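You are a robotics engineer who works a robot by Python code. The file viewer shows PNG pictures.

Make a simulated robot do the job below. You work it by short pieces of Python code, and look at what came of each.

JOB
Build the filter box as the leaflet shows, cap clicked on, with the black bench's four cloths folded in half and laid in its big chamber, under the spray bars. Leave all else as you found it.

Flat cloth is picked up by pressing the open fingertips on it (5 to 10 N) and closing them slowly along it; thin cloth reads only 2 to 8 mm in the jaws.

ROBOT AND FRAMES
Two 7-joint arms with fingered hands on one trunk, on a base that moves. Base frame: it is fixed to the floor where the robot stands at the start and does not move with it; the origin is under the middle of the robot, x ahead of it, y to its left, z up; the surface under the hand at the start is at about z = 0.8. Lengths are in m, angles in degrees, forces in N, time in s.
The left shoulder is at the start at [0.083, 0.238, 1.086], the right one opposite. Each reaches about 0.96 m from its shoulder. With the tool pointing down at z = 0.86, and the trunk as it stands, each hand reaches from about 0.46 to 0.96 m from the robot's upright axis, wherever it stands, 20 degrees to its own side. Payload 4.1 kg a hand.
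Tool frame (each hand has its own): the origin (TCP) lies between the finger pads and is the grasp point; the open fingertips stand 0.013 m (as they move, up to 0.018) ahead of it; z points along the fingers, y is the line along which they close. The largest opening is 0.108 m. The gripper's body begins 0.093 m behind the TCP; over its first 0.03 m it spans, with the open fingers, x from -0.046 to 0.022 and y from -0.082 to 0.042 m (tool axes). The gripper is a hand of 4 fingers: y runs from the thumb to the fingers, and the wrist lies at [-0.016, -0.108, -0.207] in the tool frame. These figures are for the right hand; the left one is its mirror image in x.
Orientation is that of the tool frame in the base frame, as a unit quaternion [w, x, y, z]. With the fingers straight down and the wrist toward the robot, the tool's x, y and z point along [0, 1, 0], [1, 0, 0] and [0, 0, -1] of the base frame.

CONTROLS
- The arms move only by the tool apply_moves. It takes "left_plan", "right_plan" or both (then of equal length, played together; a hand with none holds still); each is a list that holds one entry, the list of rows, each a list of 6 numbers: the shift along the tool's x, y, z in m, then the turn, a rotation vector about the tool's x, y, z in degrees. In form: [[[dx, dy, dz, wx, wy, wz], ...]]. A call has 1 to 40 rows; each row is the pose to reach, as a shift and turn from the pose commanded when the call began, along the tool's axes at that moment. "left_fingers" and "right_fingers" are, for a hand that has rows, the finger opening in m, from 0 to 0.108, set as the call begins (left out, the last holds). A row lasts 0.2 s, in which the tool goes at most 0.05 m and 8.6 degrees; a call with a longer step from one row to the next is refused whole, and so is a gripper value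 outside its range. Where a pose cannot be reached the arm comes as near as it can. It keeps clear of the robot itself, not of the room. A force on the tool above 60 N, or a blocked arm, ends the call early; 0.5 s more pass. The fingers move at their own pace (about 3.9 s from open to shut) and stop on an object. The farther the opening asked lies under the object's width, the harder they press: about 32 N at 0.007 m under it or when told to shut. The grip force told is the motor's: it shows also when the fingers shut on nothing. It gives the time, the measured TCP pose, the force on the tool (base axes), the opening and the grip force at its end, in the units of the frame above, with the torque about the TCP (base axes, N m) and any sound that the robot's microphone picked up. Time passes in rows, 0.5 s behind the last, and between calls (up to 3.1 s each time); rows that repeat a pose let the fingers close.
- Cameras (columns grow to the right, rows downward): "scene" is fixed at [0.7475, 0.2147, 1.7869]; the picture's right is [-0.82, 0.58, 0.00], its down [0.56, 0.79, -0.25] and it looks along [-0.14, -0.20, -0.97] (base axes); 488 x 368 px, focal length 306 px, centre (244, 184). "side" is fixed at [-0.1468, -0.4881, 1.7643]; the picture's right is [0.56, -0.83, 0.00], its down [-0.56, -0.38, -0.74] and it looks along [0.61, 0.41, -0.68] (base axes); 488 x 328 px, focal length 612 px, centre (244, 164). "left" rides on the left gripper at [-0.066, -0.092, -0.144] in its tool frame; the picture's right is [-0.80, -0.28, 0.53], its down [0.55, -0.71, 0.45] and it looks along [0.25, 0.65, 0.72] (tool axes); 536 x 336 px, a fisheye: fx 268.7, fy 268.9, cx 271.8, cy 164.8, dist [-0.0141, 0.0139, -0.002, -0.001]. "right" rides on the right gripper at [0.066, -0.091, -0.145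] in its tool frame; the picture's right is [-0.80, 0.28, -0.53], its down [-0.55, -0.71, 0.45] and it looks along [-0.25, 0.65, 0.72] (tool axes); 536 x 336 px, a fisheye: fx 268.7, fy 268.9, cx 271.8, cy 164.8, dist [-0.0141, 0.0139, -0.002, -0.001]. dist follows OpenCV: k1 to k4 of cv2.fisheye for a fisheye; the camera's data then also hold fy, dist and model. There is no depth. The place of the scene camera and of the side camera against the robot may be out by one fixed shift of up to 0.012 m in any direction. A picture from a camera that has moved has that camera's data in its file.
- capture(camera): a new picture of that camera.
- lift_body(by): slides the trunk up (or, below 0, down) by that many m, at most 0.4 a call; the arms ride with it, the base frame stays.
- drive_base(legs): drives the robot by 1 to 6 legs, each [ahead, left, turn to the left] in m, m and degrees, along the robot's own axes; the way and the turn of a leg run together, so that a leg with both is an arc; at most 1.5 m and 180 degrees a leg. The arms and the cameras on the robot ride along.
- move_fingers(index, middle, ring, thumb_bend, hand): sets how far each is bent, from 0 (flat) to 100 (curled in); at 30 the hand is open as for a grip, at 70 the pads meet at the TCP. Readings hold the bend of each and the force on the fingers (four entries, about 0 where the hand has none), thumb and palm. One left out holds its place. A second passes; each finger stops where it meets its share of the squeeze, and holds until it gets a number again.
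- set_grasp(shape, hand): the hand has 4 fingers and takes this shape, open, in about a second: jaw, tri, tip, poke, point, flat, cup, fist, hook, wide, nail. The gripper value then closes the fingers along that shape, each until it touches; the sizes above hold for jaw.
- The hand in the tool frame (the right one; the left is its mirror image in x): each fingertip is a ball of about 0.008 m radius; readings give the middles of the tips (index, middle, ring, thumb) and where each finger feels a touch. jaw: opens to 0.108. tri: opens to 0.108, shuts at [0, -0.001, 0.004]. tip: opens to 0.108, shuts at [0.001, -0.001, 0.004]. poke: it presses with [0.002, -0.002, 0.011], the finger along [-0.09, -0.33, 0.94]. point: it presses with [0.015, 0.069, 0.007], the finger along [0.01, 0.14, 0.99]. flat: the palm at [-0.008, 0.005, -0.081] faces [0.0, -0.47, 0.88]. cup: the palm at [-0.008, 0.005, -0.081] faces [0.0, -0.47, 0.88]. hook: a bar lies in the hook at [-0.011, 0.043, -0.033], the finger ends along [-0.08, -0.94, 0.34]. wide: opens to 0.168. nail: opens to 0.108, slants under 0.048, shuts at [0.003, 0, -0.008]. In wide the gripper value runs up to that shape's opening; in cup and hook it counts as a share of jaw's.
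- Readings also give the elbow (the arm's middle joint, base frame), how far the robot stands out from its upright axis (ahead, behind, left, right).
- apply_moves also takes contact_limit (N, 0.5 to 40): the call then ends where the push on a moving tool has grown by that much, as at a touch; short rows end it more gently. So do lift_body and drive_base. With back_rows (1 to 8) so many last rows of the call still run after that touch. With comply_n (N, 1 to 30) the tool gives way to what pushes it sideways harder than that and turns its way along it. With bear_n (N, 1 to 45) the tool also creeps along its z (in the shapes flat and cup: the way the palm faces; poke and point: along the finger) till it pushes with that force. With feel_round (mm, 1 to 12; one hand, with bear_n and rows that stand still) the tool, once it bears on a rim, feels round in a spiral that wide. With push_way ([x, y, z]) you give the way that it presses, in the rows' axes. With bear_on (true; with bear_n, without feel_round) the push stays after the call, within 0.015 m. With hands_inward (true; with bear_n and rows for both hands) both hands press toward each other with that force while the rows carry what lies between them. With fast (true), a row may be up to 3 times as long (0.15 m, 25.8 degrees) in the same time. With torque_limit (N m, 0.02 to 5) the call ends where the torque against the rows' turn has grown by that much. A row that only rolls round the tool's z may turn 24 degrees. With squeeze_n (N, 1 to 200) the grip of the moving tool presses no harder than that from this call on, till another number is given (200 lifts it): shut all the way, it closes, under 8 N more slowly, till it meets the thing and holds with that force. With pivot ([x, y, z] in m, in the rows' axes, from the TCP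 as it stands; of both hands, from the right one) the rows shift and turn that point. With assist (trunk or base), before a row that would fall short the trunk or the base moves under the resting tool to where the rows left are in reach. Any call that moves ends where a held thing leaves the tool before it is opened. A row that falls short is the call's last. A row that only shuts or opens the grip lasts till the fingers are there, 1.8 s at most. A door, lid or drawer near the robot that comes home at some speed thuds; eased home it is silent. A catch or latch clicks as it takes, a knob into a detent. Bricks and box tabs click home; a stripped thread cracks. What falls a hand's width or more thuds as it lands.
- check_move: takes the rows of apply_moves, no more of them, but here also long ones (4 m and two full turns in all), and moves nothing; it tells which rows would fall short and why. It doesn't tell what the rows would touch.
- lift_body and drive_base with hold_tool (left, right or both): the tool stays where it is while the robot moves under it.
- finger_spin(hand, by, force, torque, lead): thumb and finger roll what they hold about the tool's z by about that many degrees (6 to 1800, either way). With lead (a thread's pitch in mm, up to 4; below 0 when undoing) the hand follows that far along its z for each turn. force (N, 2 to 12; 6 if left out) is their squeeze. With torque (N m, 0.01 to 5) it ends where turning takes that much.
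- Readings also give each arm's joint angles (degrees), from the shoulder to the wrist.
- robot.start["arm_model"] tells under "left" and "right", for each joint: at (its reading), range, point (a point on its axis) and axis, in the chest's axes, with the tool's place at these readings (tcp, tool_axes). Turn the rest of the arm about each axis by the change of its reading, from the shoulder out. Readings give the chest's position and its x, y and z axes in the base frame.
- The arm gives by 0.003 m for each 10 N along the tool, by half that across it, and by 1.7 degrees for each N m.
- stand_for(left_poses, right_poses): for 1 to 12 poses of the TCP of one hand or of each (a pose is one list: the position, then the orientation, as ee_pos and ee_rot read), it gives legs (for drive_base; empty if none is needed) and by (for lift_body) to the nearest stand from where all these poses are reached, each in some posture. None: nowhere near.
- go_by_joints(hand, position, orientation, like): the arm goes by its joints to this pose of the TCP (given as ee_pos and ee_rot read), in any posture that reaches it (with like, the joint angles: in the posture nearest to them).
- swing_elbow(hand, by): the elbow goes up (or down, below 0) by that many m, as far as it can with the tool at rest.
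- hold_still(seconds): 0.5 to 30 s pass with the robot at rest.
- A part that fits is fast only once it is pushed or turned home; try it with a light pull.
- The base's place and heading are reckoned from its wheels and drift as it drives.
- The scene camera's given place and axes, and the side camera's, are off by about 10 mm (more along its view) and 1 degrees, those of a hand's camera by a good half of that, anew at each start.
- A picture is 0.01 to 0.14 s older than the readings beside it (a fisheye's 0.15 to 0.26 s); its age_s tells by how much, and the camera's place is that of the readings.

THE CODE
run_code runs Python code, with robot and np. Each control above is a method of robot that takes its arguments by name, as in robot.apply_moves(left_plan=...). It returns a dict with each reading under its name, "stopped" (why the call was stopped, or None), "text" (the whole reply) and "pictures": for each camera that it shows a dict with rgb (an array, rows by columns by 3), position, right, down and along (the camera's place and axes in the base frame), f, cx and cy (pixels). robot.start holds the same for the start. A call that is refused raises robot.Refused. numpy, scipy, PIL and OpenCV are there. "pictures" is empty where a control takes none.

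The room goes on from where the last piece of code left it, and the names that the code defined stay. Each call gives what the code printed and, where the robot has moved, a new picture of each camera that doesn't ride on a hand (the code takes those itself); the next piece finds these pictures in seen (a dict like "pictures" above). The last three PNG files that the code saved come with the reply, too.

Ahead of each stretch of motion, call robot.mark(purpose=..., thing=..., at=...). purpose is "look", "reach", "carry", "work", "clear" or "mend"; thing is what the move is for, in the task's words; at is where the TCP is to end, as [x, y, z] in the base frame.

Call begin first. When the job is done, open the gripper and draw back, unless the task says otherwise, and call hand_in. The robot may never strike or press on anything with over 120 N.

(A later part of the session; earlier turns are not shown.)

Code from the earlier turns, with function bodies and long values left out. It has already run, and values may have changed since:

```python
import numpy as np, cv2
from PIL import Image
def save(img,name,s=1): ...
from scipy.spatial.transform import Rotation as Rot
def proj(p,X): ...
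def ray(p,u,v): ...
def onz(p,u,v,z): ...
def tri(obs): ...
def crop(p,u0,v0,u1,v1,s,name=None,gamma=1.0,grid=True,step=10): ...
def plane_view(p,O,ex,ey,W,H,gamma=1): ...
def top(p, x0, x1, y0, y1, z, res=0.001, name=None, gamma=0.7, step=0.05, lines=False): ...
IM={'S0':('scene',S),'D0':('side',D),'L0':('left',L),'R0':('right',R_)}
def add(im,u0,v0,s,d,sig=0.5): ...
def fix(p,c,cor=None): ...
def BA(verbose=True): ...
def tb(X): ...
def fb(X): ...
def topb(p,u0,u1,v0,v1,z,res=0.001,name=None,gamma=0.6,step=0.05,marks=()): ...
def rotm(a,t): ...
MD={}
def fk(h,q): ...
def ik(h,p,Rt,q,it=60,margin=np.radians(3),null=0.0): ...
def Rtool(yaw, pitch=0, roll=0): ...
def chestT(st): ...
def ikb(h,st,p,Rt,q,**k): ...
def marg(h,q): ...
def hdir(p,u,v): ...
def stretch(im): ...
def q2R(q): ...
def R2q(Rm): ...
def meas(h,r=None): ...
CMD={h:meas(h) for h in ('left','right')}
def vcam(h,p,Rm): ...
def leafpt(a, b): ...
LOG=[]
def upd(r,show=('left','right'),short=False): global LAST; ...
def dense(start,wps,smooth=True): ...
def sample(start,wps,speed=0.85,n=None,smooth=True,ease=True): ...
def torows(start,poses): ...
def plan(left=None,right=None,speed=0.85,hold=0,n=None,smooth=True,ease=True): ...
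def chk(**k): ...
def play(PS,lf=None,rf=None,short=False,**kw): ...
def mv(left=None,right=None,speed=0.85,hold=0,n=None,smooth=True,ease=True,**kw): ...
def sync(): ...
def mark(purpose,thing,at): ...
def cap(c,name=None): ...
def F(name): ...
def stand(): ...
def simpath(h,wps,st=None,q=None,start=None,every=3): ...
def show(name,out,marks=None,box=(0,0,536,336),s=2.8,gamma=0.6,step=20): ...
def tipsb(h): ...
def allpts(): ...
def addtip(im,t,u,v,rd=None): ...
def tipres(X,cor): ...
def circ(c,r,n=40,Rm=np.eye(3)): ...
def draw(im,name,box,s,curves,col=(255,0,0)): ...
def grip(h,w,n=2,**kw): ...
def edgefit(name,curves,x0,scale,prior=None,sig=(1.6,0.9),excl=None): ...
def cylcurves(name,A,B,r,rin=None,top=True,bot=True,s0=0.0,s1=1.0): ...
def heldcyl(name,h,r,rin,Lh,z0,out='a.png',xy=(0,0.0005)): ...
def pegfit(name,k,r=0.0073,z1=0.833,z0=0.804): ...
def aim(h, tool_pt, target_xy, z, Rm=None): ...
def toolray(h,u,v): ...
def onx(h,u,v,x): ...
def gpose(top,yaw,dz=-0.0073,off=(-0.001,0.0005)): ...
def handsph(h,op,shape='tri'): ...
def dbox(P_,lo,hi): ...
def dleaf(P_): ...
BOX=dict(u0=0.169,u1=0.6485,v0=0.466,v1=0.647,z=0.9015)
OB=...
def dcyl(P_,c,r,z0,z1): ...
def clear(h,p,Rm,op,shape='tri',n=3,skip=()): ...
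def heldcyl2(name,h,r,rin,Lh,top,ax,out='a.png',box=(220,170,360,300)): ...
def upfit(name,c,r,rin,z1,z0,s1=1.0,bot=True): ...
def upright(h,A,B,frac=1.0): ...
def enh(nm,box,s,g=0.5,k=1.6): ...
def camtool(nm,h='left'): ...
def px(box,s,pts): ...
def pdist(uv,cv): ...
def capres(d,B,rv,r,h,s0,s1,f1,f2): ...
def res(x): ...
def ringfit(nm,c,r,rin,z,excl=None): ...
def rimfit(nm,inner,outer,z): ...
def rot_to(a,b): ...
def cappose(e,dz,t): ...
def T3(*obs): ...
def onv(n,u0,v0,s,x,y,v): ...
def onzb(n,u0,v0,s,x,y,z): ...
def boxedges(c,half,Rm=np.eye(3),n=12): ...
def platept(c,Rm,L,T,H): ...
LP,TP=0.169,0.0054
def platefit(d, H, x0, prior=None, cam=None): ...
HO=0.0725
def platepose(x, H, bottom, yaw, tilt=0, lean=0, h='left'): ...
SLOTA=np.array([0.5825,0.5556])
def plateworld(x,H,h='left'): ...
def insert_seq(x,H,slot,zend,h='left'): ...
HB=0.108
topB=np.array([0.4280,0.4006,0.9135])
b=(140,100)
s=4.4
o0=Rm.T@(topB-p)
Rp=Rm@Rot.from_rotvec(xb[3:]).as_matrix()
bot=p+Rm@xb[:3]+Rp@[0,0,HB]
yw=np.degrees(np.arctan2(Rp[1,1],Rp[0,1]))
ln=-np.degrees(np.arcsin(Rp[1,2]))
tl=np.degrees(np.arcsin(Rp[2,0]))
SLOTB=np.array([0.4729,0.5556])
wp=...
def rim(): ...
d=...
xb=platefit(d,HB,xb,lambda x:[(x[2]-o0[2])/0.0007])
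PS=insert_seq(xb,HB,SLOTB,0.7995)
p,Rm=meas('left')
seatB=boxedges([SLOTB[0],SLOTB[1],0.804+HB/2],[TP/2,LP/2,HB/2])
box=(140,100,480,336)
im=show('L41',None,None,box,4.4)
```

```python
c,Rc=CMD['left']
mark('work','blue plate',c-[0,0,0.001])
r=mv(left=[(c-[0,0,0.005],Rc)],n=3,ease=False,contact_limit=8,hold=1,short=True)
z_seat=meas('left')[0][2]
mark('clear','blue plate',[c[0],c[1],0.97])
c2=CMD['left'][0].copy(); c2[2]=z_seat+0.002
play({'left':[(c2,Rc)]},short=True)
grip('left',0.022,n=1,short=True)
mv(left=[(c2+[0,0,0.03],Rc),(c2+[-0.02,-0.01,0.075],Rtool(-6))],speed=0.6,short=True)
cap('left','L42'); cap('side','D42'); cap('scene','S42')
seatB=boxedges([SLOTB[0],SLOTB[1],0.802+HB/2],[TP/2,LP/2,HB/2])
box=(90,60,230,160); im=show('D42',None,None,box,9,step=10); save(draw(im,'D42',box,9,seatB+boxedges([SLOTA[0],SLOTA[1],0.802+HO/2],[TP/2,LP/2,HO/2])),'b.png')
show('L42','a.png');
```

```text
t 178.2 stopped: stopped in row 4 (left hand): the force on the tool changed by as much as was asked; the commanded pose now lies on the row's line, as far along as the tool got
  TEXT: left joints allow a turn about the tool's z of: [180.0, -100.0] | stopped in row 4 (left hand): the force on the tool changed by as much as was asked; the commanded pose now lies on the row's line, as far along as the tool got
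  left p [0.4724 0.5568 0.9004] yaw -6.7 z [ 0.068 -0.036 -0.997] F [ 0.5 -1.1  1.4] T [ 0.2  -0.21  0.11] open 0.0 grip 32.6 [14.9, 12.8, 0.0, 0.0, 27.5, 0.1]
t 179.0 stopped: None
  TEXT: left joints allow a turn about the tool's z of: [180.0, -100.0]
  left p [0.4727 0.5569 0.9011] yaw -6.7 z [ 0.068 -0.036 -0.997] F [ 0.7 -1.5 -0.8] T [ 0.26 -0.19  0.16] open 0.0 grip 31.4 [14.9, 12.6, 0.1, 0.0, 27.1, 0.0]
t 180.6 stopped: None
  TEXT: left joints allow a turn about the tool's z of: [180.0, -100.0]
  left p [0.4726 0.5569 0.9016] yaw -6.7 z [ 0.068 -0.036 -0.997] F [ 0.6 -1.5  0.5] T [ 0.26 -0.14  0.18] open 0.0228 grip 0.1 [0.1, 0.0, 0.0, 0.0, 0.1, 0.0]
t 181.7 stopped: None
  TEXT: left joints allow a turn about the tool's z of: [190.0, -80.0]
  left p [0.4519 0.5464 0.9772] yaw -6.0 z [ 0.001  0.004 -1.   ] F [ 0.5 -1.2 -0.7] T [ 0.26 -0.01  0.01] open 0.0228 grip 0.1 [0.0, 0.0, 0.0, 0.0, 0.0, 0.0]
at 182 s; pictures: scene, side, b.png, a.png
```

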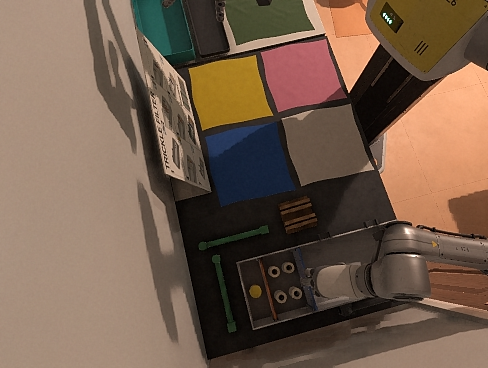

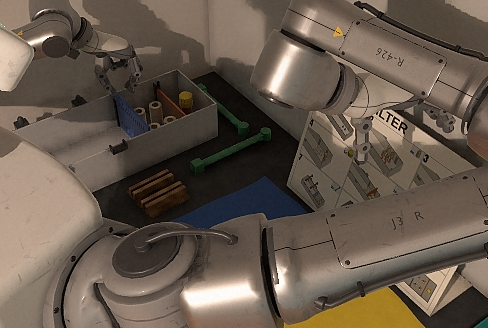

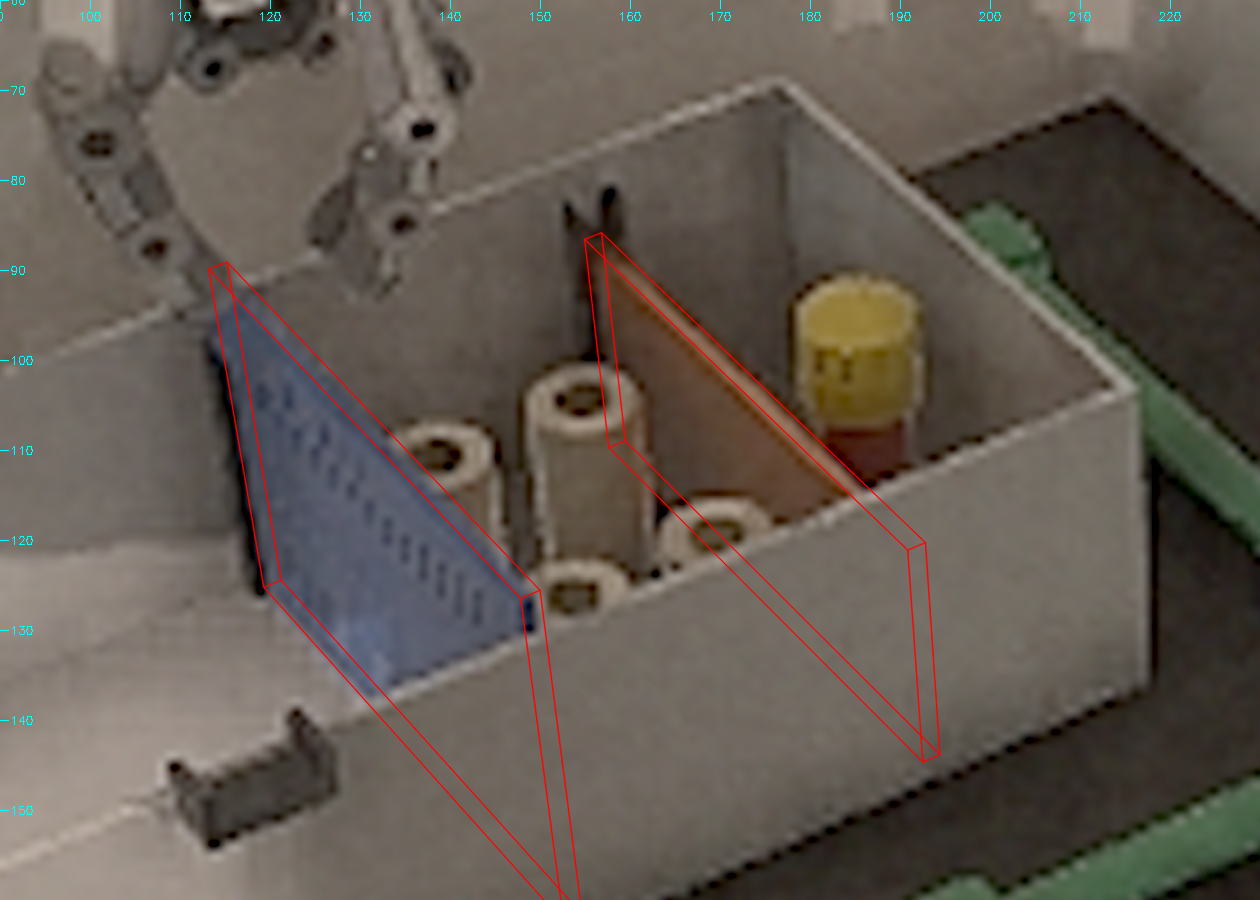

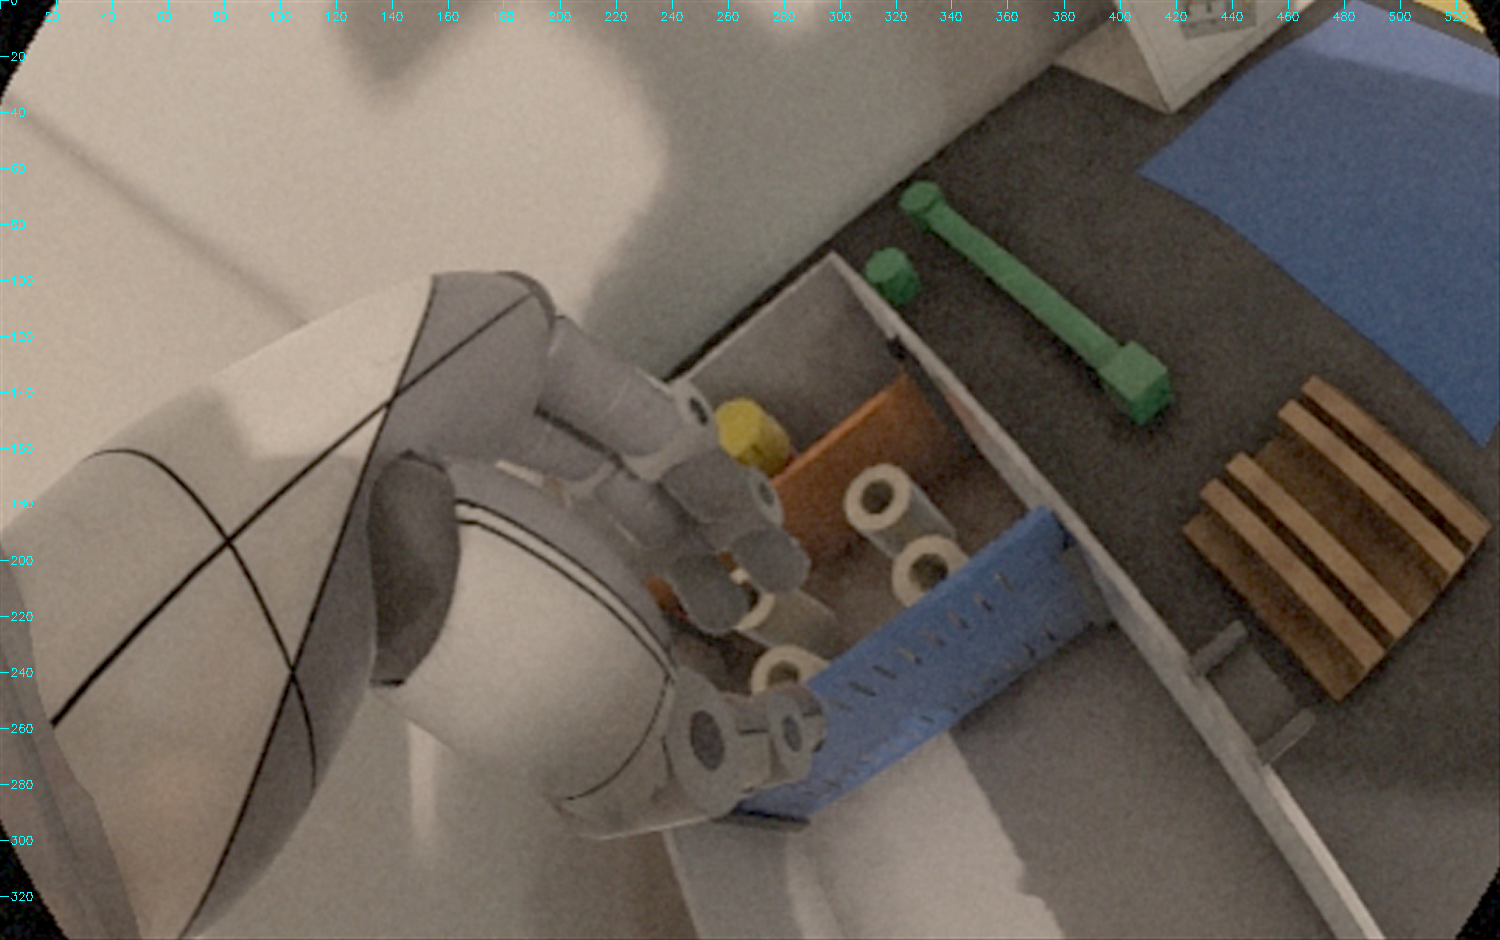

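```python
import time
print('near corners',onzb('S2',300,195,9,1090,782,0.9005),onzb('L2',386,265,8,1149,112,0.9005),onzb('L2',386,265,8,1146,178,0.9005))
cap('right','R43'); cap('left','L43'); cap('scene','S43')
show('S43','a.png',None,(290,0,488,250),5,0.8)
show('L2','b.png',None,(260,0,536,240),4.6,0.8)
show('R43','c.png',None,gamma=0.8);
```

```text
near corners [0.1703 0.6444 0.9005] [0.1702 0.4653 0.9005] [0.1735 0.4695 0.9005]
at 182 s; pictures: a.png, b.png, c.png
```

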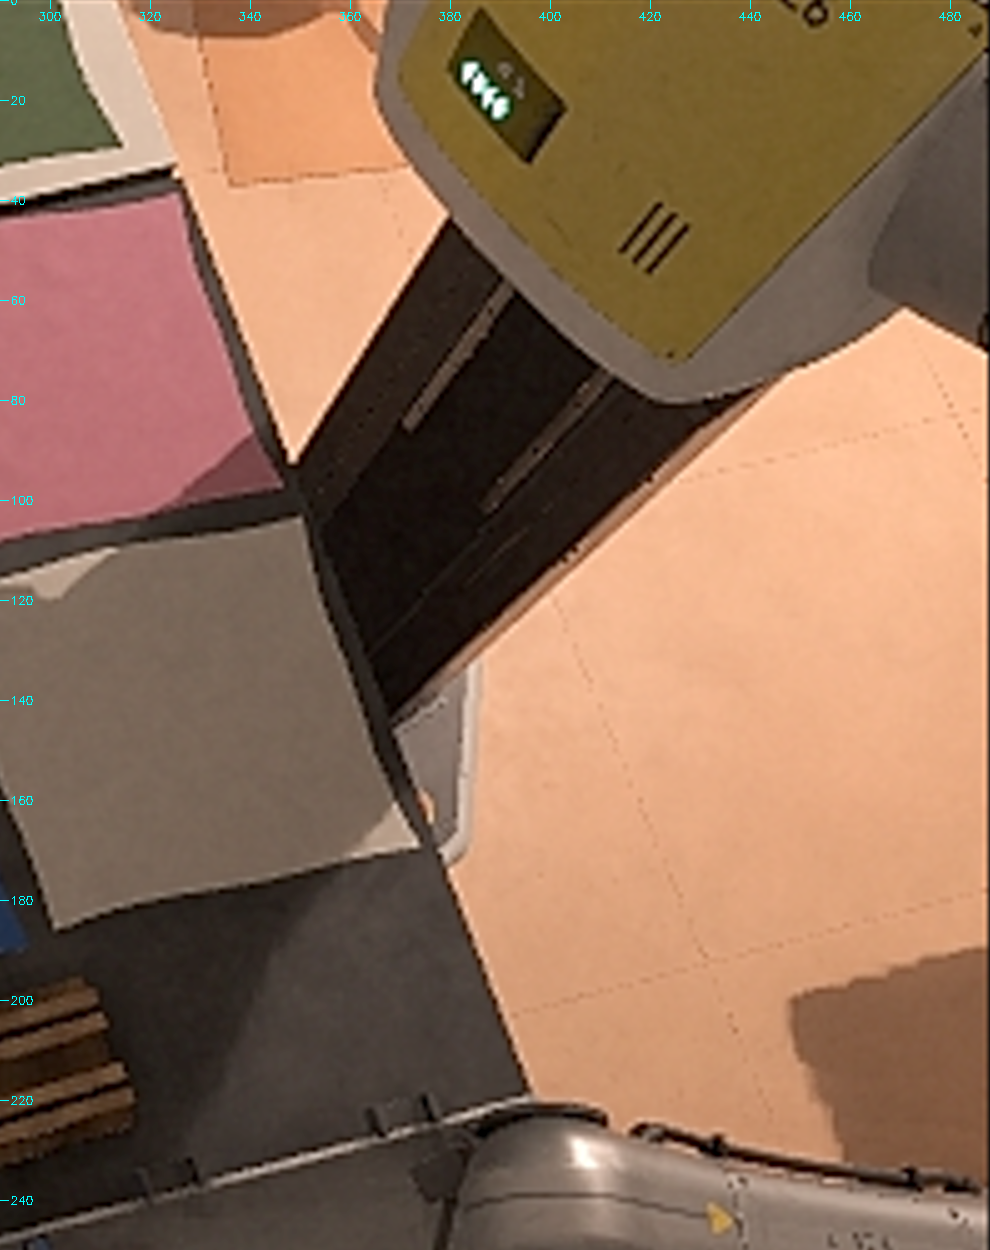

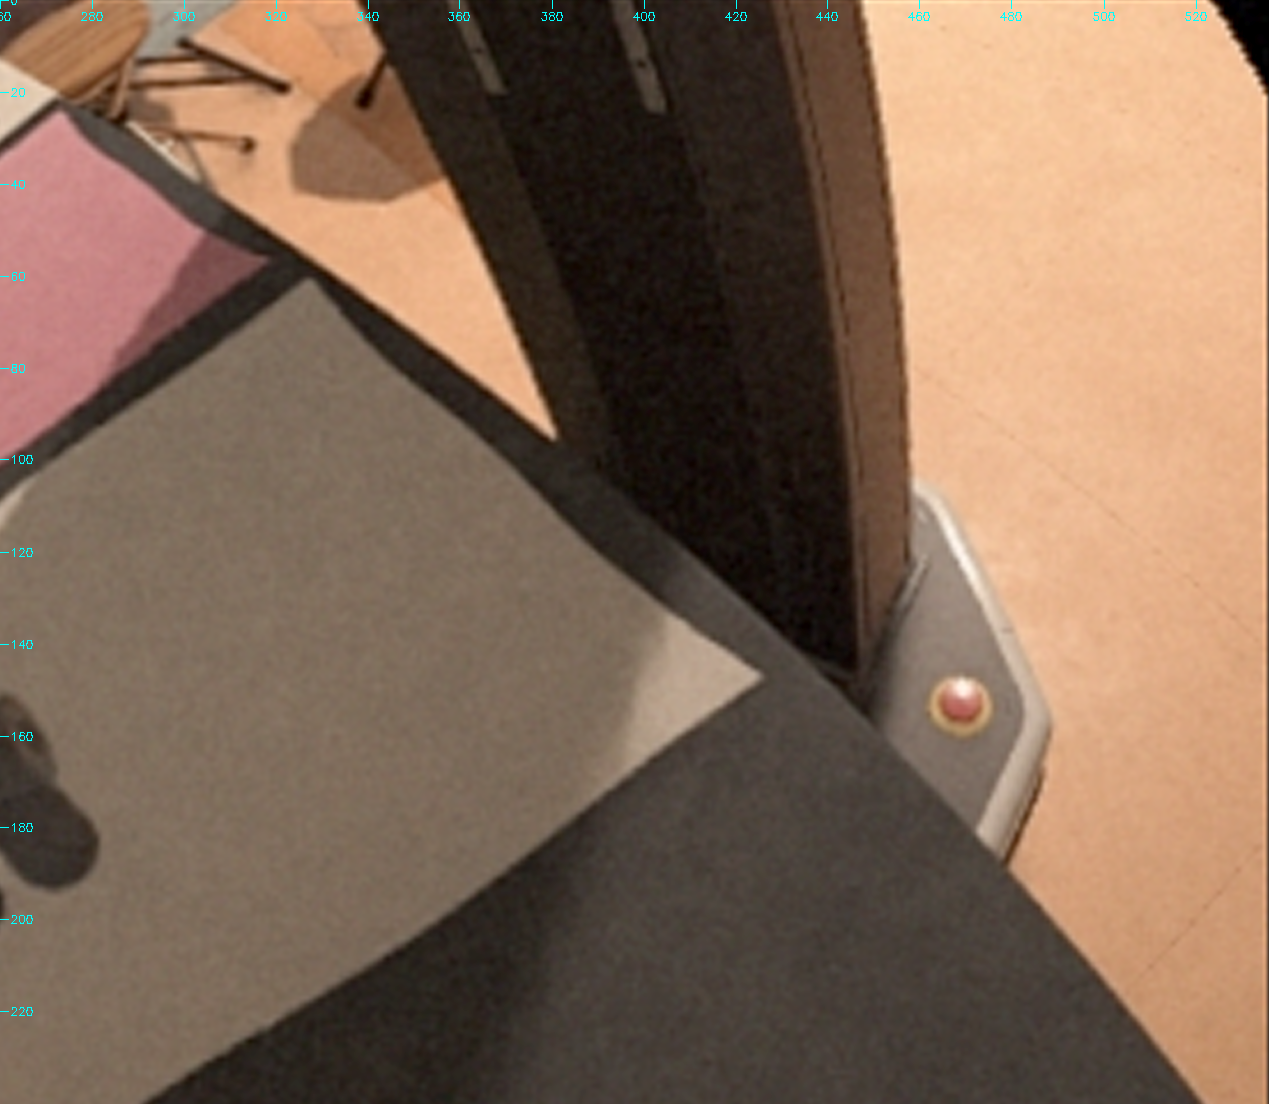

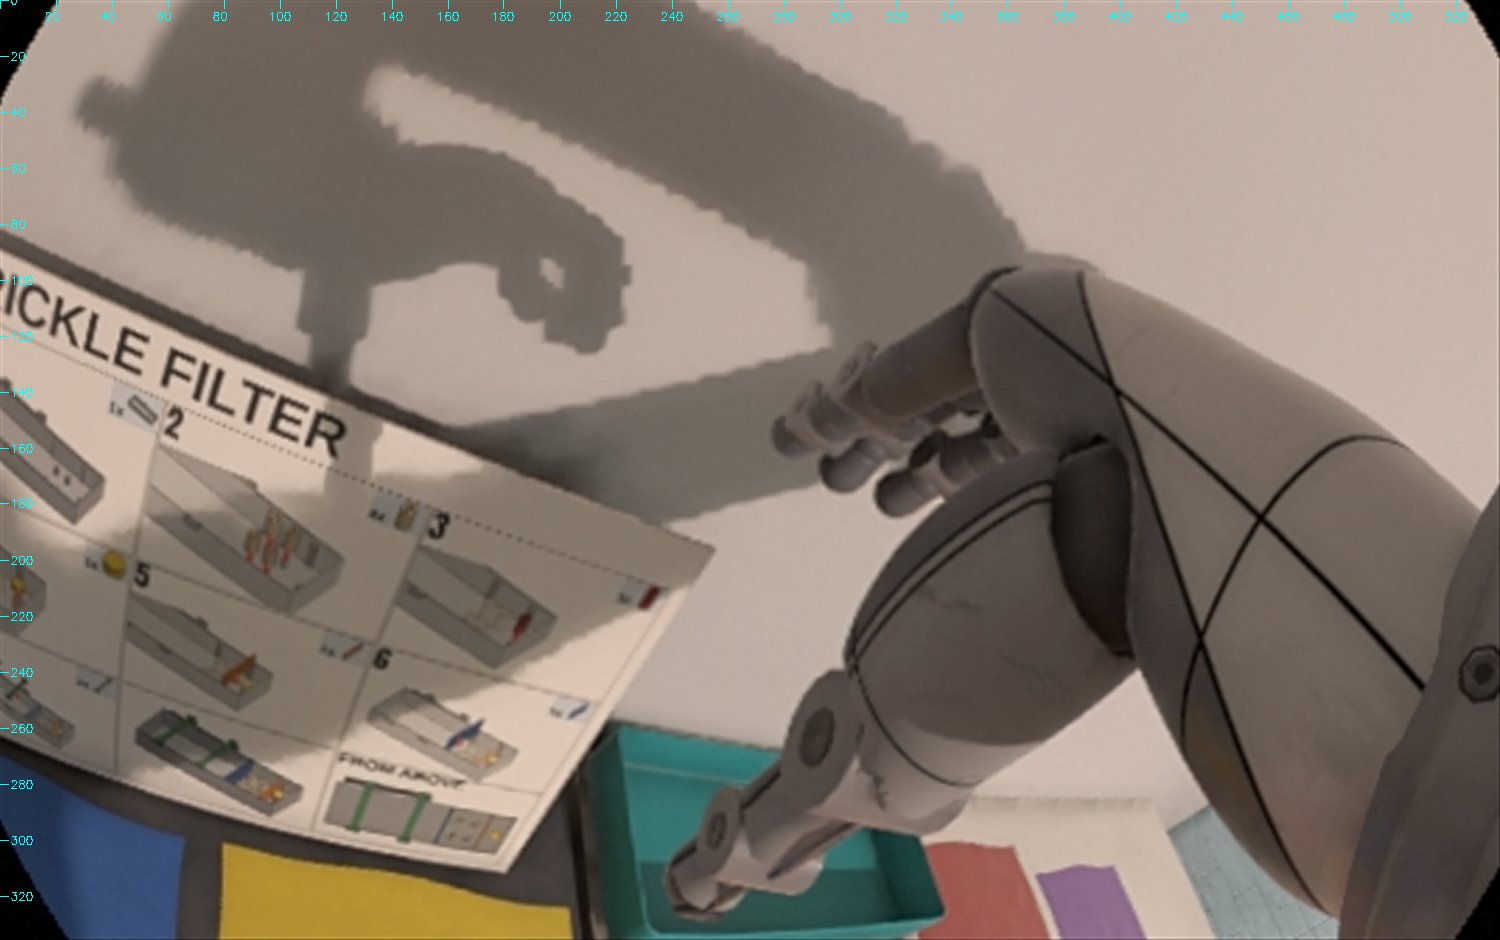

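```python
for nm,a,b_ in (('corner',(466,850),(1052,728)),('estop',(415,805),(961,705)),('rear',(478,660),(930,485))):
    X,e=T3(('S43',290,0,5,*a),('L2',260,0,4.6,*b_)); print(nm,fb(X).round(3),e)
for nm,a,b_ in (('col FL',(600,540),(825,300)),('col FR',(370,345),(470,200))):
    o1,d1=hdir(F('S43'),290+a[0]/5,a[1]/5); o2,d2=hdir(F('L2'),260+b_[0]/4.6,b_[1]/4.6); t=np.linalg.solve(np.c_[d1,-d2],o2-o1); print(nm,fb(np.r_[o1+t[0]*d1,0]).round(3))
print('stool feet',onzb('L2',260,0,4.6,248,145,0),onzb('L2',260,0,4.6,287,88,0),onzb('L2',260,0,4.6,365,102,0),'rug',onzb('S43',290,0,5,230,186,0),'white leg',onzb('L2',260,0,4.6,195,180,0))
BOX.update(u0=0.170)
OB.pop('blue'); OB['blueIn']=lambda P_:dbox(P_,[0.470,0.47,0.8],[0.476,0.641,0.91])
OB['cradles']=lambda P_:np.minimum(dbox(P_,[0.365,0.445,0.88],[0.41,0.468,0.915]),dbox(P_,[0.228,0.445,0.88],[0.272,0.468,0.915]))
OB['manif']=lambda P_:dbox(P_,[0.19,0.645,0.87],[0.42,0.675,0.917])
for k in ['ring_p1','ring_p2','ring_p3','ring_p4','cap','orangeIn']: OB.pop(k)
for pit,v,z in ((0,0.49,0.915),(5,0.52,0.885),(10,0.55,0.86),(15,0.59,0.835),(20,0.595,0.835),(0,0.625,0.915),(-10,0.52,0.83),(-20,0.51,0.83)):
    print(pit,v,z,'L',clear('left',[0.218,v,z],Rtool(75,pit),0.008,n=2),'R',clear('right',[0.424,v,z],Rtool(92,pit),0.008,n=2))
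```

```text
corner [-0.148  0.261  0.168] 0.4
estop [-0.1    0.191  0.229] 0.4
rear [-0.223  0.111  0.301] 0.6
col FL [-0.035  0.126  0.   ]
col FR [-0.078 -0.119  0.   ]
stool feet [-0.2908 -1.4576  0.    ] [-0.4364 -1.5417  0.    ] [-0.4811 -1.3416  0.    ] rug [-0.3428 -0.7987  0.    ] white leg [-0.1775 -1.471   0.    ]
0 0.49 0.915 L [(0.0056, 'boxR', 'thumb'), (0.0087, 'cradles', 'thumb')] R [(0.0051, 'boxR', 'thumb'), (0.0087, 'cradles', 'thumb')]
5 0.52 0.885 L [(0.0121, 'boxR', 'thumb'), (0.0173, 'cradles', 'thumb')] R [(0.0105, 'boxR', 'thumb'), (0.0134, 'cradles', 'thumb')]
10 0.55 0.86 L [(0.0074, 'boxN', 'ring'), (0.0205, 'boxR', 'thumb')] R [(0.0072, 'blueIn', 'ring'), (0.0169, 'cradles', 'thumb')]
15 0.59 0.835 L [(0.0027, 'boxL', 'middle'), (0.0044, 'boxN', 'ring')] R [(0.0037, 'boxL', 'middle'), (0.0058, 'blueIn', 'ring')]
20 0.595 0.835 L [(-0.0002, 'cradles', 'cam'), (0.002, 'boxL', 'middle')] R [(-0.0, 'cradles', 'cam'), (0.0031, 'boxL', 'middle')]
0 0.625 0.915 L [(-0.0066, 'manif', 'middle'), (0.0027, 'boxL', 'middle')] R [(-0.0045, 'manif', 'index'), (0.0031, 'boxL', 'middle')]
-10 0.52 0.83 L [(0.0079, 'boxR', 'thumb'), (0.0109, 'boxN', 'ring')] R [(0.0023, 'blueIn', 'palm'), (0.0071, 'boxR', 'thumb')]
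-20 0.51 0.83 L [(0.0106, 'boxR', 'thumb'), (0.0118, 'boxN', 'palm')] R [(-0.0007, 'blueIn', 'palm'), (0.0097, 'boxR', 'thumb')]
at 182 s; pictures: none, as the robot has not moved
```

```python
import itertools
from scipy.optimize import brentq
def tune(h,st,p,Rt,q):
    best=None
    for q0 in q:
        qq,ep,er,pts=ikb(h,st,p,Rt,q0,it=30,null=0.5,margin=0.0)
        m=marg(h,qq) if ep<0.002 and er<1 else -100*ep-er-1
        if best is None or m>best[0]: best=(m,qq,pts)
    return best
SEED={'left':[np.radians([35,40,-30,95,45,-65,15])],'right':[np.radians([35,40,-30,95,45,-65,15]),np.radians([60,60,-50,95,-120,70,-120])]}
def reachable(h,st,p,Rt):
    c,Rz=chestT(st); sh=c+Rz@MD[h]['pt'][1]; w=np.array(p)+Rt@np.array([0.016 if h=='left' else -0.016,-0.108,-0.207]); d=np.linalg.norm(w-sh); return 0.22<d<0.735
def layposes(var,yl,yr):
    seq=[(0.495,0.925,0),(0.59,0.835,13)] if var=='ii' else [(0.62,0.93,5),(0.52,0.835,-10)]
    return {'left':[([0.219,v,z],Rtool(yl,p)) for v,z,p in seq],'right':[([0.423,v,z],Rtool(yr,p)) for v,z,p in seq]}
def score(st,poses):
    m=99
    for h in poses:
        if not all(reachable(h,st,p,Rt) for p,Rt in poses[h]): return -99
    out=[]
    for h in poses:
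        m=99; sd=SEED[h]
        for p,Rt in poses[h]:
            b=tune(h,st,p,Rt,sd); m=min(m,b[0]); sd=[b[1]]
            if m<0: return m
        out.append(m)
    return min(out)
t0=time.time(); RES=[]
for var in ('ii','i'):
    for u0,v0,hd,lf in itertools.product((-0.3,-0.2,-0.1),(-0.05,0.05,0.15),(30,45,60,75,90),(0.05,0.2,0.33)):
        sc=score((u0,v0,hd,lf),layposes(var,70,88))
        if sc>0: RES.append((round(sc),var,u0,v0,hd,lf))
print(time.time()-t0)
for var in ('ii','i'):
    for hd in (30,45,60,75,90): print(sorted([r for r in RES if r[1]==var and r[4]==hd],reverse=True)[:6])
```

```text
7.35769248008728
[(17, 'ii', -0.1, 0.15, 30, 0.33), (14, 'ii', -0.2, 0.05, 30, 0.05), (14, 'ii', -0.3, 0.15, 30, 0.05), (7, 'ii', -0.2, 0.15, 30, 0.05), (5, 'ii', -0.1, 0.05, 30, 0.2), (4, 'ii', -0.1, 0.15, 30, 0.2)]
[(22, 'ii', -0.1, 0.05, 45, 0.33), (18, 'ii', -0.1, 0.15, 45, 0.33), (18, 'ii', -0.2, 0.15, 45, 0.33), (16, 'ii', -0.2, 0.05, 45, 0.05), (14, 'ii', -0.1, -0.05, 45, 0.05), (13, 'ii', -0.2, 0.15, 45, 0.05)]
[(25, 'ii', -0.1, 0.05, 60, 0.33), (25, 'ii', -0.2, -0.05, 60, 0.2), (24, 'ii', -0.1, -0.05, 60, 0.33), (20, 'ii', -0.3, -0.05, 60, 0.05), (19, 'ii', -0.1, 0.15, 60, 0.33), (19, 'ii', -0.2, 0.15, 60, 0.05)]
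[(26, 'ii', -0.1, -0.05, 75, 0.2), (22, 'ii', -0.1, -0.05, 75, 0.05), (21, 'ii', -0.2, 0.05, 75, 0.05), (20, 'ii', -0.2, -0.05, 75, 0.05), (18, 'ii', -0.2, 0.15, 75, 0.05), (16, 'ii', -0.1, 0.05, 75, 0.33)]
[(17, 'ii', -0.1, -0.05, 90, 0.05), (11, 'ii', -0.1, 0.05, 90, 0.05), (10, 'ii', -0.1, 0.05, 90, 0.2), (6, 'ii', -0.1, -0.05, 90, 0.2), (4, 'ii', -0.1, 0.15, 90, 0.2), (2, 'ii', -0.1, 0.15, 90, 0.33)]
[(25, 'i', -0.1, 0.15, 30, 0.33), (11, 'i', -0.2, 0.15, 30, 0.05), (9, 'i', -0.1, 0.05, 30, 0.2), (7, 'i', -0.2, 0.15, 30, 0.2), (6, 'i', -0.1, 0.15, 30, 0.2), (6, 'i', -0.1, 0.05, 30, 0.05)]
[(32, 'i', -0.1, 0.05, 45, 0.33), (26, 'i', -0.1, 0.15, 45, 0.33), (26, 'i', -0.2, 0.15, 45, 0.33), (18, 'i', -0.2, 0.05, 45, 0.2), (17, 'i', -0.3, 0.15, 45, 0.2), (13, 'i', -0.1, -0.05, 45, 0.05)]
[(32, 'i', -0.1, -0.05, 60, 0.33), (31, 'i', -0.1, -0.05, 60, 0.2), (30, 'i', -0.1, 0.05, 60, 0.33), (29, 'i', -0.2, -0.05, 60, 0.2), (28, 'i', -0.2, -0.05, 60, 0.05), (27, 'i', -0.2, 0.05, 60, 0.2)]
[(32, 'i', -0.1, -0.05, 75, 0.05), (26, 'i', -0.1, 0.05, 75, 0.2), (26, 'i', -0.1, -0.05, 75, 0.2), (21, 'i', -0.1, 0.05, 75, 0.05), (20, 'i', -0.2, 0.05, 75, 0.05), (18, 'i', -0.2, -0.05, 75, 0.05)]
[(18, 'i', -0.1, 0.05, 90, 0.05), (15, 'i', -0.1, -0.05, 90, 0.05), (9, 'i', -0.1, 0.15, 90, 0.05), (9, 'i', -0.1, 0.05, 90, 0.2), (8, 'i', -0.1, 0.15, 90, 0.2), (5, 'i', -0.1, -0.05, 90, 0.2)]
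at 182 s; pictures: none, as the robot has not moved
```

```python
import inspect, time
for c in ['scene','side','left']:
    cap(c,'K0'+c)
a=cv2.resize(IM['K0scene'][1]['rgb'],None,fx=2.5,fy=2.5,interpolation=cv2.INTER_CUBIC); Image.fromarray(a).save('k0a.png')
a=cv2.resize(IM['K0side'][1]['rgb'],None,fx=2.5,fy=2.5,interpolation=cv2.INTER_CUBIC); Image.fromarray(a).save('k0b.png')
a=cv2.resize(IM['K0left'][1]['rgb'],None,fx=2.2,fy=2.2,interpolation=cv2.INTER_CUBIC); Image.fromarray(a).save('k0c.png')
print(SEED, OB.keys()); print({h:np.degrees(MD[h]['lim']).round() for h in MD})
print(LOG[-1])
print(list(IM.keys()))
```

```text
{'left': [array([ 0.61086524,  0.6981317 , -0.52359878,  1.65806279,  0.78539816,
       -1.13446401,  0.26179939])], 'right': [array([ 0.61086524,  0.6981317 , -0.52359878,  1.65806279,  0.78539816,
       -1.13446401,  0.26179939]), array([ 1.04719755,  1.04719755, -0.87266463,  1.65806279, -2.0943951 ,
        1.22173048, -2.0943951 ])]} dict_keys(['backwall', 'leftwall', 'leaflet', 'bench', 'boxR', 'boxL', 'boxF', 'boxN', 'blueIn', 'cradles', 'manif'])
{'left': array([[ -66.,  170.],
       [ -23.,  147.],
       [-147.,  147.],
       [   2.,  144.],
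       [-164.,  164.],
       [-115.,  115.],
       [-172.,  172.]]), 'right': array([[ -66.,  170.],
       [ -23.,  147.],
       [-147.,  147.],
       [   2.,  144.],
       [-164.,  164.],
       [-115.,  115.],
       [-172.,  172.]])}
time_s: 181.7
left_ee_pos: [0.6159, 0.3514, 0.9772]
left_ee_rot: [-0.001, 0.851, 0.525, 0.002]
left_ft_force: [0.0, -1.3, -0.7]
left_ft_torque: [0.24, -0.1, 0.01]
left_opening: 0.0228
left_finger_force: 0.1
left_shape: tri
left_bend: [61.0, 62.0, 95.0, 61.0]
left_finger forces: [0.0, 0.0, 0.0, 0.0, 0.0, 0.0]
left_fingertips: [[-0.0089, 0.0188, 0.0051], [0.0102, 0.0185, 0.0046], [0.0268, -0.008, -0.0604], [0.0016, -0.0184, 0.0028]]
left_joint angles: [24.4, 61.7, -22.1, 116.6, 58.9, -67.9, 16.3]
left_elbow: [0.222, 0.559, 1.108]
right_ee_pos: [0.528, -0.2962, 1.2058]
right_ee_rot: [0.173, 0.892, 0.41, 0.08]
right_ft_force: [0.1, -1.0, 0.0]
right_ft_torque: [0.21, 0.08, 0.18]
right_opening: 0.1079
right_finger_force: 0.1
right_shape: jaw
right_bend: [30.0, 30.0, 30.0, 30.0]
right_finger forces: [0.1, 0.0, 0.0, 0.0, 0.0, 0.1]
right_fingertips: [[0.0087, 0.0607, 0.004], [-0.0098, 0.0624, 0.0032], [-0.0285, 0.0619, 0.0004], [-0.0073, -0.0619, 0.0019]]
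right_joint angles: [92.6, 74.6, -66.8, 132.5, -123.5, 115.3, -74.2]
right_elbow: [0.322, -0.519, 1.397]
left joints allow a turn about the tool's z of: [190.0, -80.0]
trunk travel left (down, up): [-0.769, 0.171]
robot x, y, heading: [0.0007, -0.0002, 0.2]
stands out: [0.68, 0.29, 0.64, 0.59]
chest position: [0.0039, 0.0005, 1.262]
chest axes: [[1.0, 0.0, -0.0031], [0.0, 1.0, -0.0004], [0.0031, 0.0004, 1.0]]
['S0', 'D0', 'L0', 'R0', 'R1', 'L1', 'L2', 'S2', 'L3', 'L4', 'L5', 'L6', 'L7', 'L8', 'L9', 'L10', 'L11', 'L12', 'L13', 'L14', 'L15', 'L16', 'L17', 'L18', 'L19', 'L20', 'L21', 'L22', 'L23', 'D23', 'L24', 'D24', 'L25', 'D25', 'S25', 'L26', 'D26', 'S26', 'L27', 'D27', 'L28', 'D28', 'L29', 'L30', 'D30', 'S30', 'L31', 'L32', 'D32', 'L33', 'D33', 'L34', 'D34', 'S34', 'L35', 'D35', 'L36', 'D36', 'S36', 'L37', 'L38', 'L39', 'D39', 'L40', 'D40', 'S40', 'L41', 'D41', 'L42', 'D42', 'S42', 'R43', 'L43', 'S43', 'K0scene', 'K0side', 'K0left']
at 182 s; pictures: k0a.png, k0b.png, k0c.png
```

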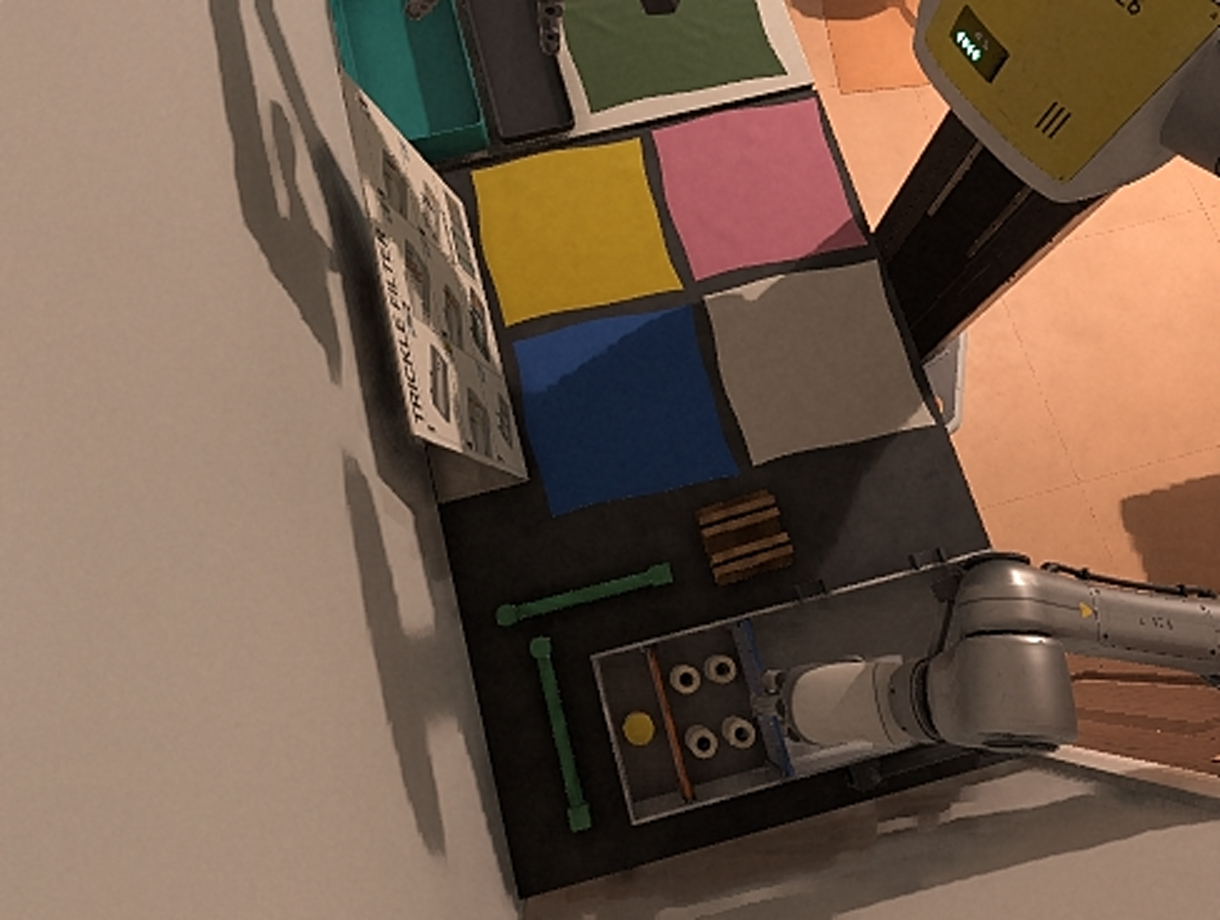

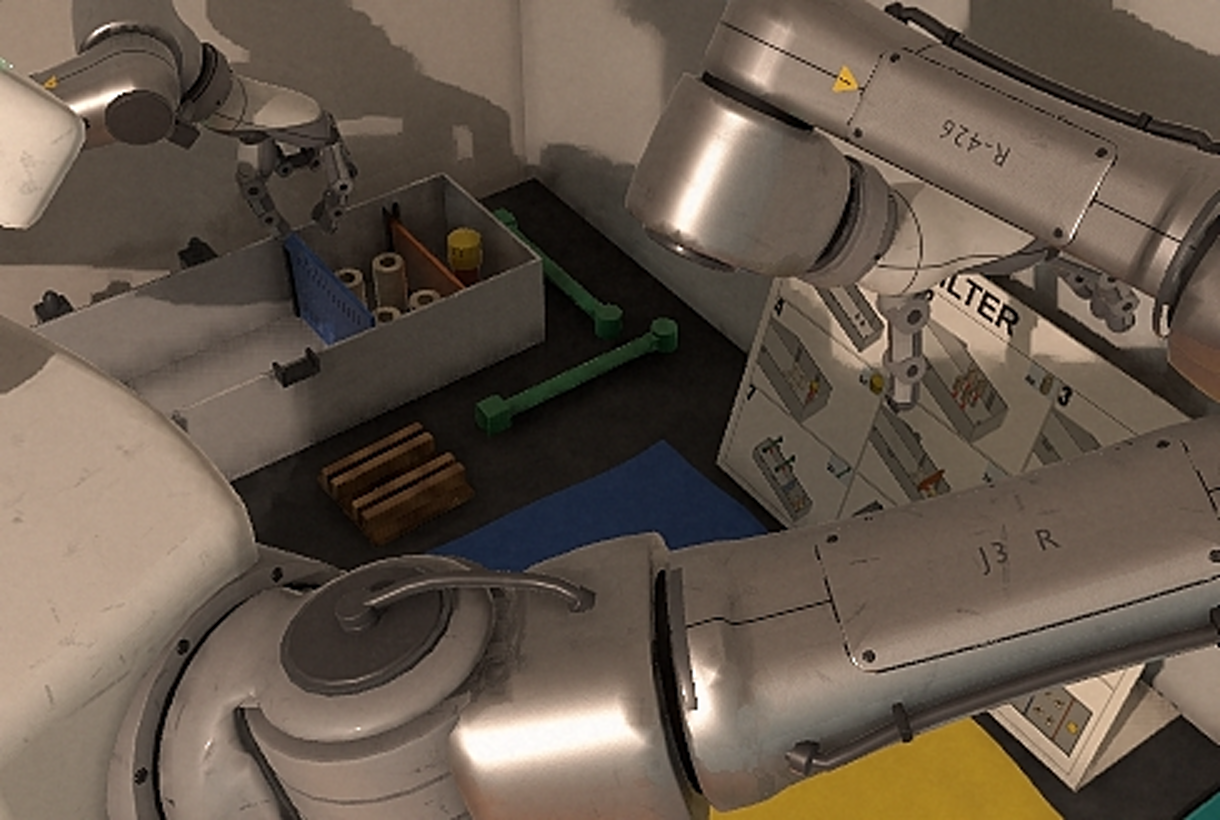

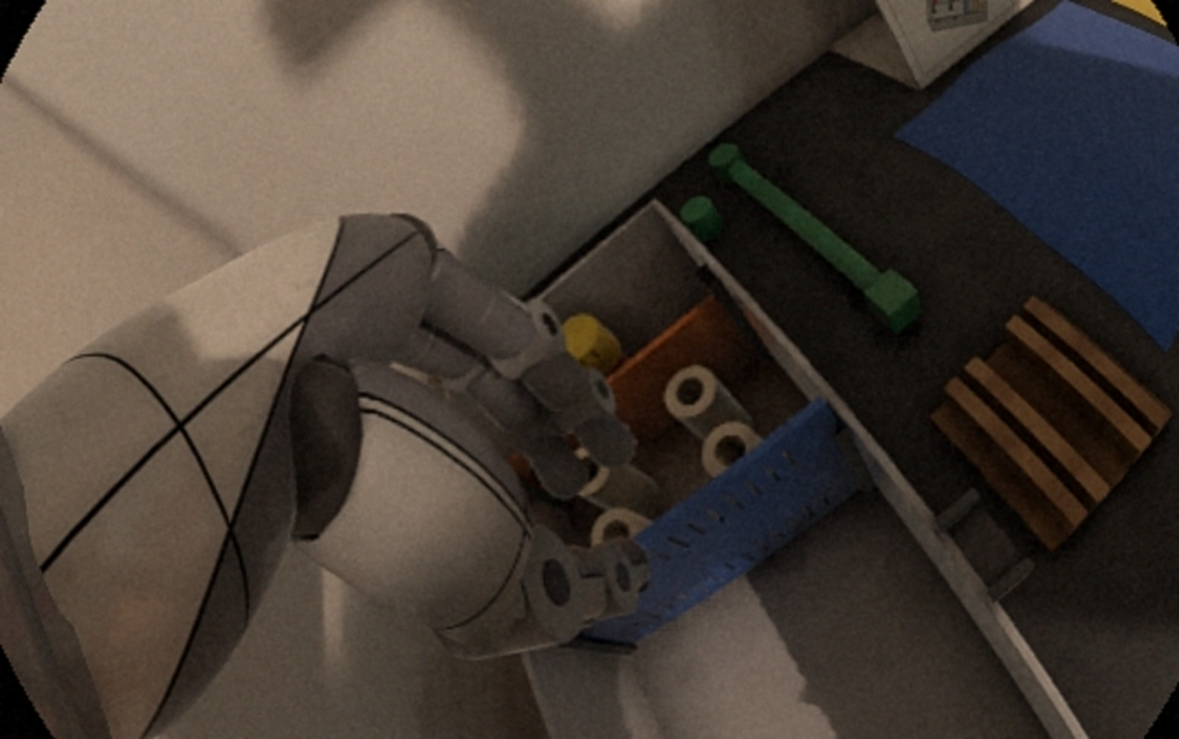

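```python
CL={'gray':(0.257,0.1634),'blue':(0.5289,0.1633),'pink':(0.2563,-0.111),'yellow':(0.5278,-0.1116)}
def pickposes(c,ax,toe=8,half=0.1,z=0.812):
    uc,vc=CL[c]
    if ax=='v': return {'left':[([uc,vc+half,z],Rtool(-toe))],'right':[([uc,vc-half,z],Rtool(toe))]}
    return {'left':[([uc-half,vc,z],Rtool(90-toe))],'right':[([uc+half,vc,z],Rtool(90+toe))]}
SEED1={h:[SEED[h][0]] for h in SEED}
def score2(st,poses,seeds=SEED1):
    out={}
    for h in poses:
        if not all(reachable(h,st,p,Rt) for p,Rt in poses[h]): return -99,None
    for h in poses:
        m=99; sd=seeds[h]; qs=[]
        for p,Rt in poses[h]:
            b=tune(h,st,p,Rt,sd); m=min(m,b[0]); sd=[b[1]]; qs.append((b[1],b[2]))
        out[h]=(m,qs)
    return min(o[0] for o in out.values()),out
t0=time.time(); res=[]
for u0 in (-0.3,-0.2,-0.1):
  for v0 in (-0.05,0.05,0.15):
    for hd in (15,30,45,60):
      for lf_ in (0.18,0.33):
        st=(u0,v0,hd,lf_)
        ml,_=score2(st,layposes('i',80,90))
        if ml<3: continue
        row=[max(score2(st,pickposes(c,ax,5))[0],-9) for c in CL for ax in 'vu']
        res.append((st,ml,row)); print(st,'lay %.0f'%ml,np.round(row))
print(time.time()-t0)
```

```text
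(-0.3, 0.05, 60, 0.18) lay 9 [ 9. -9. -9. -9. -9. -9. -9. -9.]
(-0.3, 0.15, 45, 0.18) lay 10 [10. -9. -9. -9. -9. -9. -9. -9.]
(-0.3, 0.15, 60, 0.18) lay 8 [ 0. -9. -9. -9. -9. -9. -9. -9.]
(-0.2, -0.05, 60, 0.18) lay 28 [ 9.  0. -9. -9.  0. -9. -9. -9.]
(-0.2, 0.05, 45, 0.18) lay 11 [ 7. -2. -9. -9.  1. -9. -9. -9.]
(-0.2, 0.05, 60, 0.18) lay 19 [ 3. -5. -9. -9. -7. -9. -9. -9.]
(-0.2, 0.05, 60, 0.33) lay 15 [14. -2. -9. -9. -9. -9. -9. -9.]
(-0.2, 0.15, 30, 0.18) lay 3 [ 6. -8.  9. -9.  1. -9. -9. -9.]
(-0.2, 0.15, 45, 0.33) lay 22 [19. -7. -9. -9. -9. -9. -9. -9.]
(-0.2, 0.15, 60, 0.18) lay 8 [ 3. -9. -9. -9. -9. -9. -9. -9.]
(-0.2, 0.15, 60, 0.33) lay 12 [ 7. -9. -9. -9. -9. -9. -9. -9.]
(-0.1, -0.05, 60, 0.18) lay 23 [ 9.  7. -9. -9. -5. -2. -9. -9.]
(-0.1, -0.05, 60, 0.33) lay 30 [32. 13. -9. -9.  1. -4. -9. -9.]
(-0.1, 0.05, 30, 0.18) lay 4 [10.  5. 29.  0.  5. -9.  4. -9.]
(-0.1, 0.05, 45, 0.18) lay 5 [ 5.  4. 16. -6.  9. -9. -9. -9.]
(-0.1, 0.05, 45, 0.33) lay 27 [31. 10. -9. -9.  3. -9. -9. -9.]
(-0.1, 0.05, 60, 0.18) lay 11 [ 2.  3. -9. -9. -4. -5. -9. -9.]
(-0.1, 0.05, 60, 0.33) lay 27 [24.  8. -9. -9.  3. -9. -9. -9.]
(-0.1, 0.15, 15, 0.18) lay 4 [ 6.  0. 33. -5.  8. -9.  7. -9.]
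(-0.1, 0.15, 30, 0.18) lay 3 [ 2.  0. 24. -2.  0. -9. -9. -9.]
(-0.1, 0.15, 30, 0.33) lay 20 [30.  4. 12. -9.  4. -9. -9. -9.]
(-0.1, 0.15, 45, 0.33) lay 21 [23.  2. -9. -9.  0. -9. -9. -9.]
(-0.1, 0.15, 60, 0.33) lay 21 [12.  2. -9. -9. -8. -9. -9. -9.]
2.5985026359558105
at 182 s; pictures: none, as the robot has not moved
```

```python
t0=time.time()
for lf_ in (0.26,0.33):
 for u0 in (-0.15,-0.1,-0.05):
  for v0 in (-0.05,0.0,0.05,0.1):
    L=max((score2((u0,v0,hd,lf_),layposes('i',80,90))[0],hd) for hd in range(20,80,10))
    row=[max((round(score2((u0,v0,hd,lf_),pickposes(c,'v',5))[0]),hd) for hd in range(-40,70,10)) for c in CL]
    print(lf_,u0,v0,'lay %.0f @%d'%L,row)
print(time.time()-t0)
```

```text
0.26 -0.15 -0.05 lay 29 @60 [(28, 40), (40, 20), (27, -10), (40, -10)]
0.26 -0.15 0.0 lay 28 @60 [(30, 20), (37, 20), (27, -20), (41, -10)]
0.26 -0.15 0.05 lay 24 @60 [(28, 20), (41, 10), (30, -20), (37, -10)]
0.26 -0.15 0.1 lay 19 @60 [(27, 10), (40, 10), (28, -20), (40, -20)]
0.26 -0.1 -0.05 lay 33 @60 [(28, 30), (39, 20), (23, -10), (43, -10)]
0.26 -0.1 0.0 lay 27 @60 [(27, 30), (40, 20), (25, -20), (42, -10)]
0.26 -0.1 0.05 lay 24 @70 [(25, 20), (42, 10), (27, -30), (40, -20)]
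0.26 -0.1 0.1 lay 21 @70 [(23, 10), (43, 10), (28, -30), (39, -20)]
0.26 -0.05 -0.05 lay 32 @70 [(27, 40), (35, 20), (20, -20), (42, -10)]
0.26 -0.05 0.0 lay 29 @70 [(24, 40), (37, 20), (22, -30), (40, -10)]
0.26 -0.05 0.05 lay 24 @70 [(22, 30), (40, 10), (24, -30), (37, -10)]
0.26 -0.05 0.1 lay 19 @70 [(21, 20), (42, 10), (27, -40), (35, -20)]
0.33 -0.15 -0.05 lay 4 @70 [(36, 40), (33, 20), (39, -10), (34, -10)]
0.33 -0.15 0.0 lay 23 @60 [(38, 30), (32, 10), (39, -20), (37, -10)]
0.33 -0.15 0.05 lay 29 @50 [(40, 20), (37, 10), (38, -30), (32, -10)]
0.33 -0.15 0.1 lay 25 @50 [(40, 10), (34, 10), (37, -40), (33, -20)]
0.33 -0.1 -0.05 lay 30 @60 [(35, 50), (36, 20), (36, -10), (38, -10)]
0.33 -0.1 0.0 lay 32 @50 [(37, 30), (36, 20), (38, -20), (38, -10)]
0.33 -0.1 0.05 lay 28 @50 [(38, 20), (38, 10), (37, -30), (36, -20)]
0.33 -0.1 0.1 lay 25 @60 [(36, 10), (38, 10), (35, -40), (36, -20)]
0.33 -0.05 -0.05 lay 35 @60 [(34, 50), (35, 20), (33, -20), (41, -10)]
0.33 -0.05 0.0 lay 33 @60 [(36, 40), (39, 20), (34, -30), (38, -10)]
0.33 -0.05 0.05 lay 30 @60 [(35, 30), (38, 10), (36, -30), (39, -20)]
0.33 -0.05 0.1 lay 26 @60 [(33, 20), (41, 10), (33, -40), (35, -20)]
17.148748636245728
at 182 s; pictures: none, as the robot has not moved
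```

```python
a=topb(F('K0scene'),0.1,0.7,-0.27,0.33,0.8016,0.0006,'k1.png',gamma=0.7)
im=show('K0left','k2.png',None,box=(390,0,536,170),s=6,gamma=0.5)
im=show('R43','k3.png',None,s=2.2)
```

```text
at 182 s; pictures: k1.png, k2.png, k3.png
```

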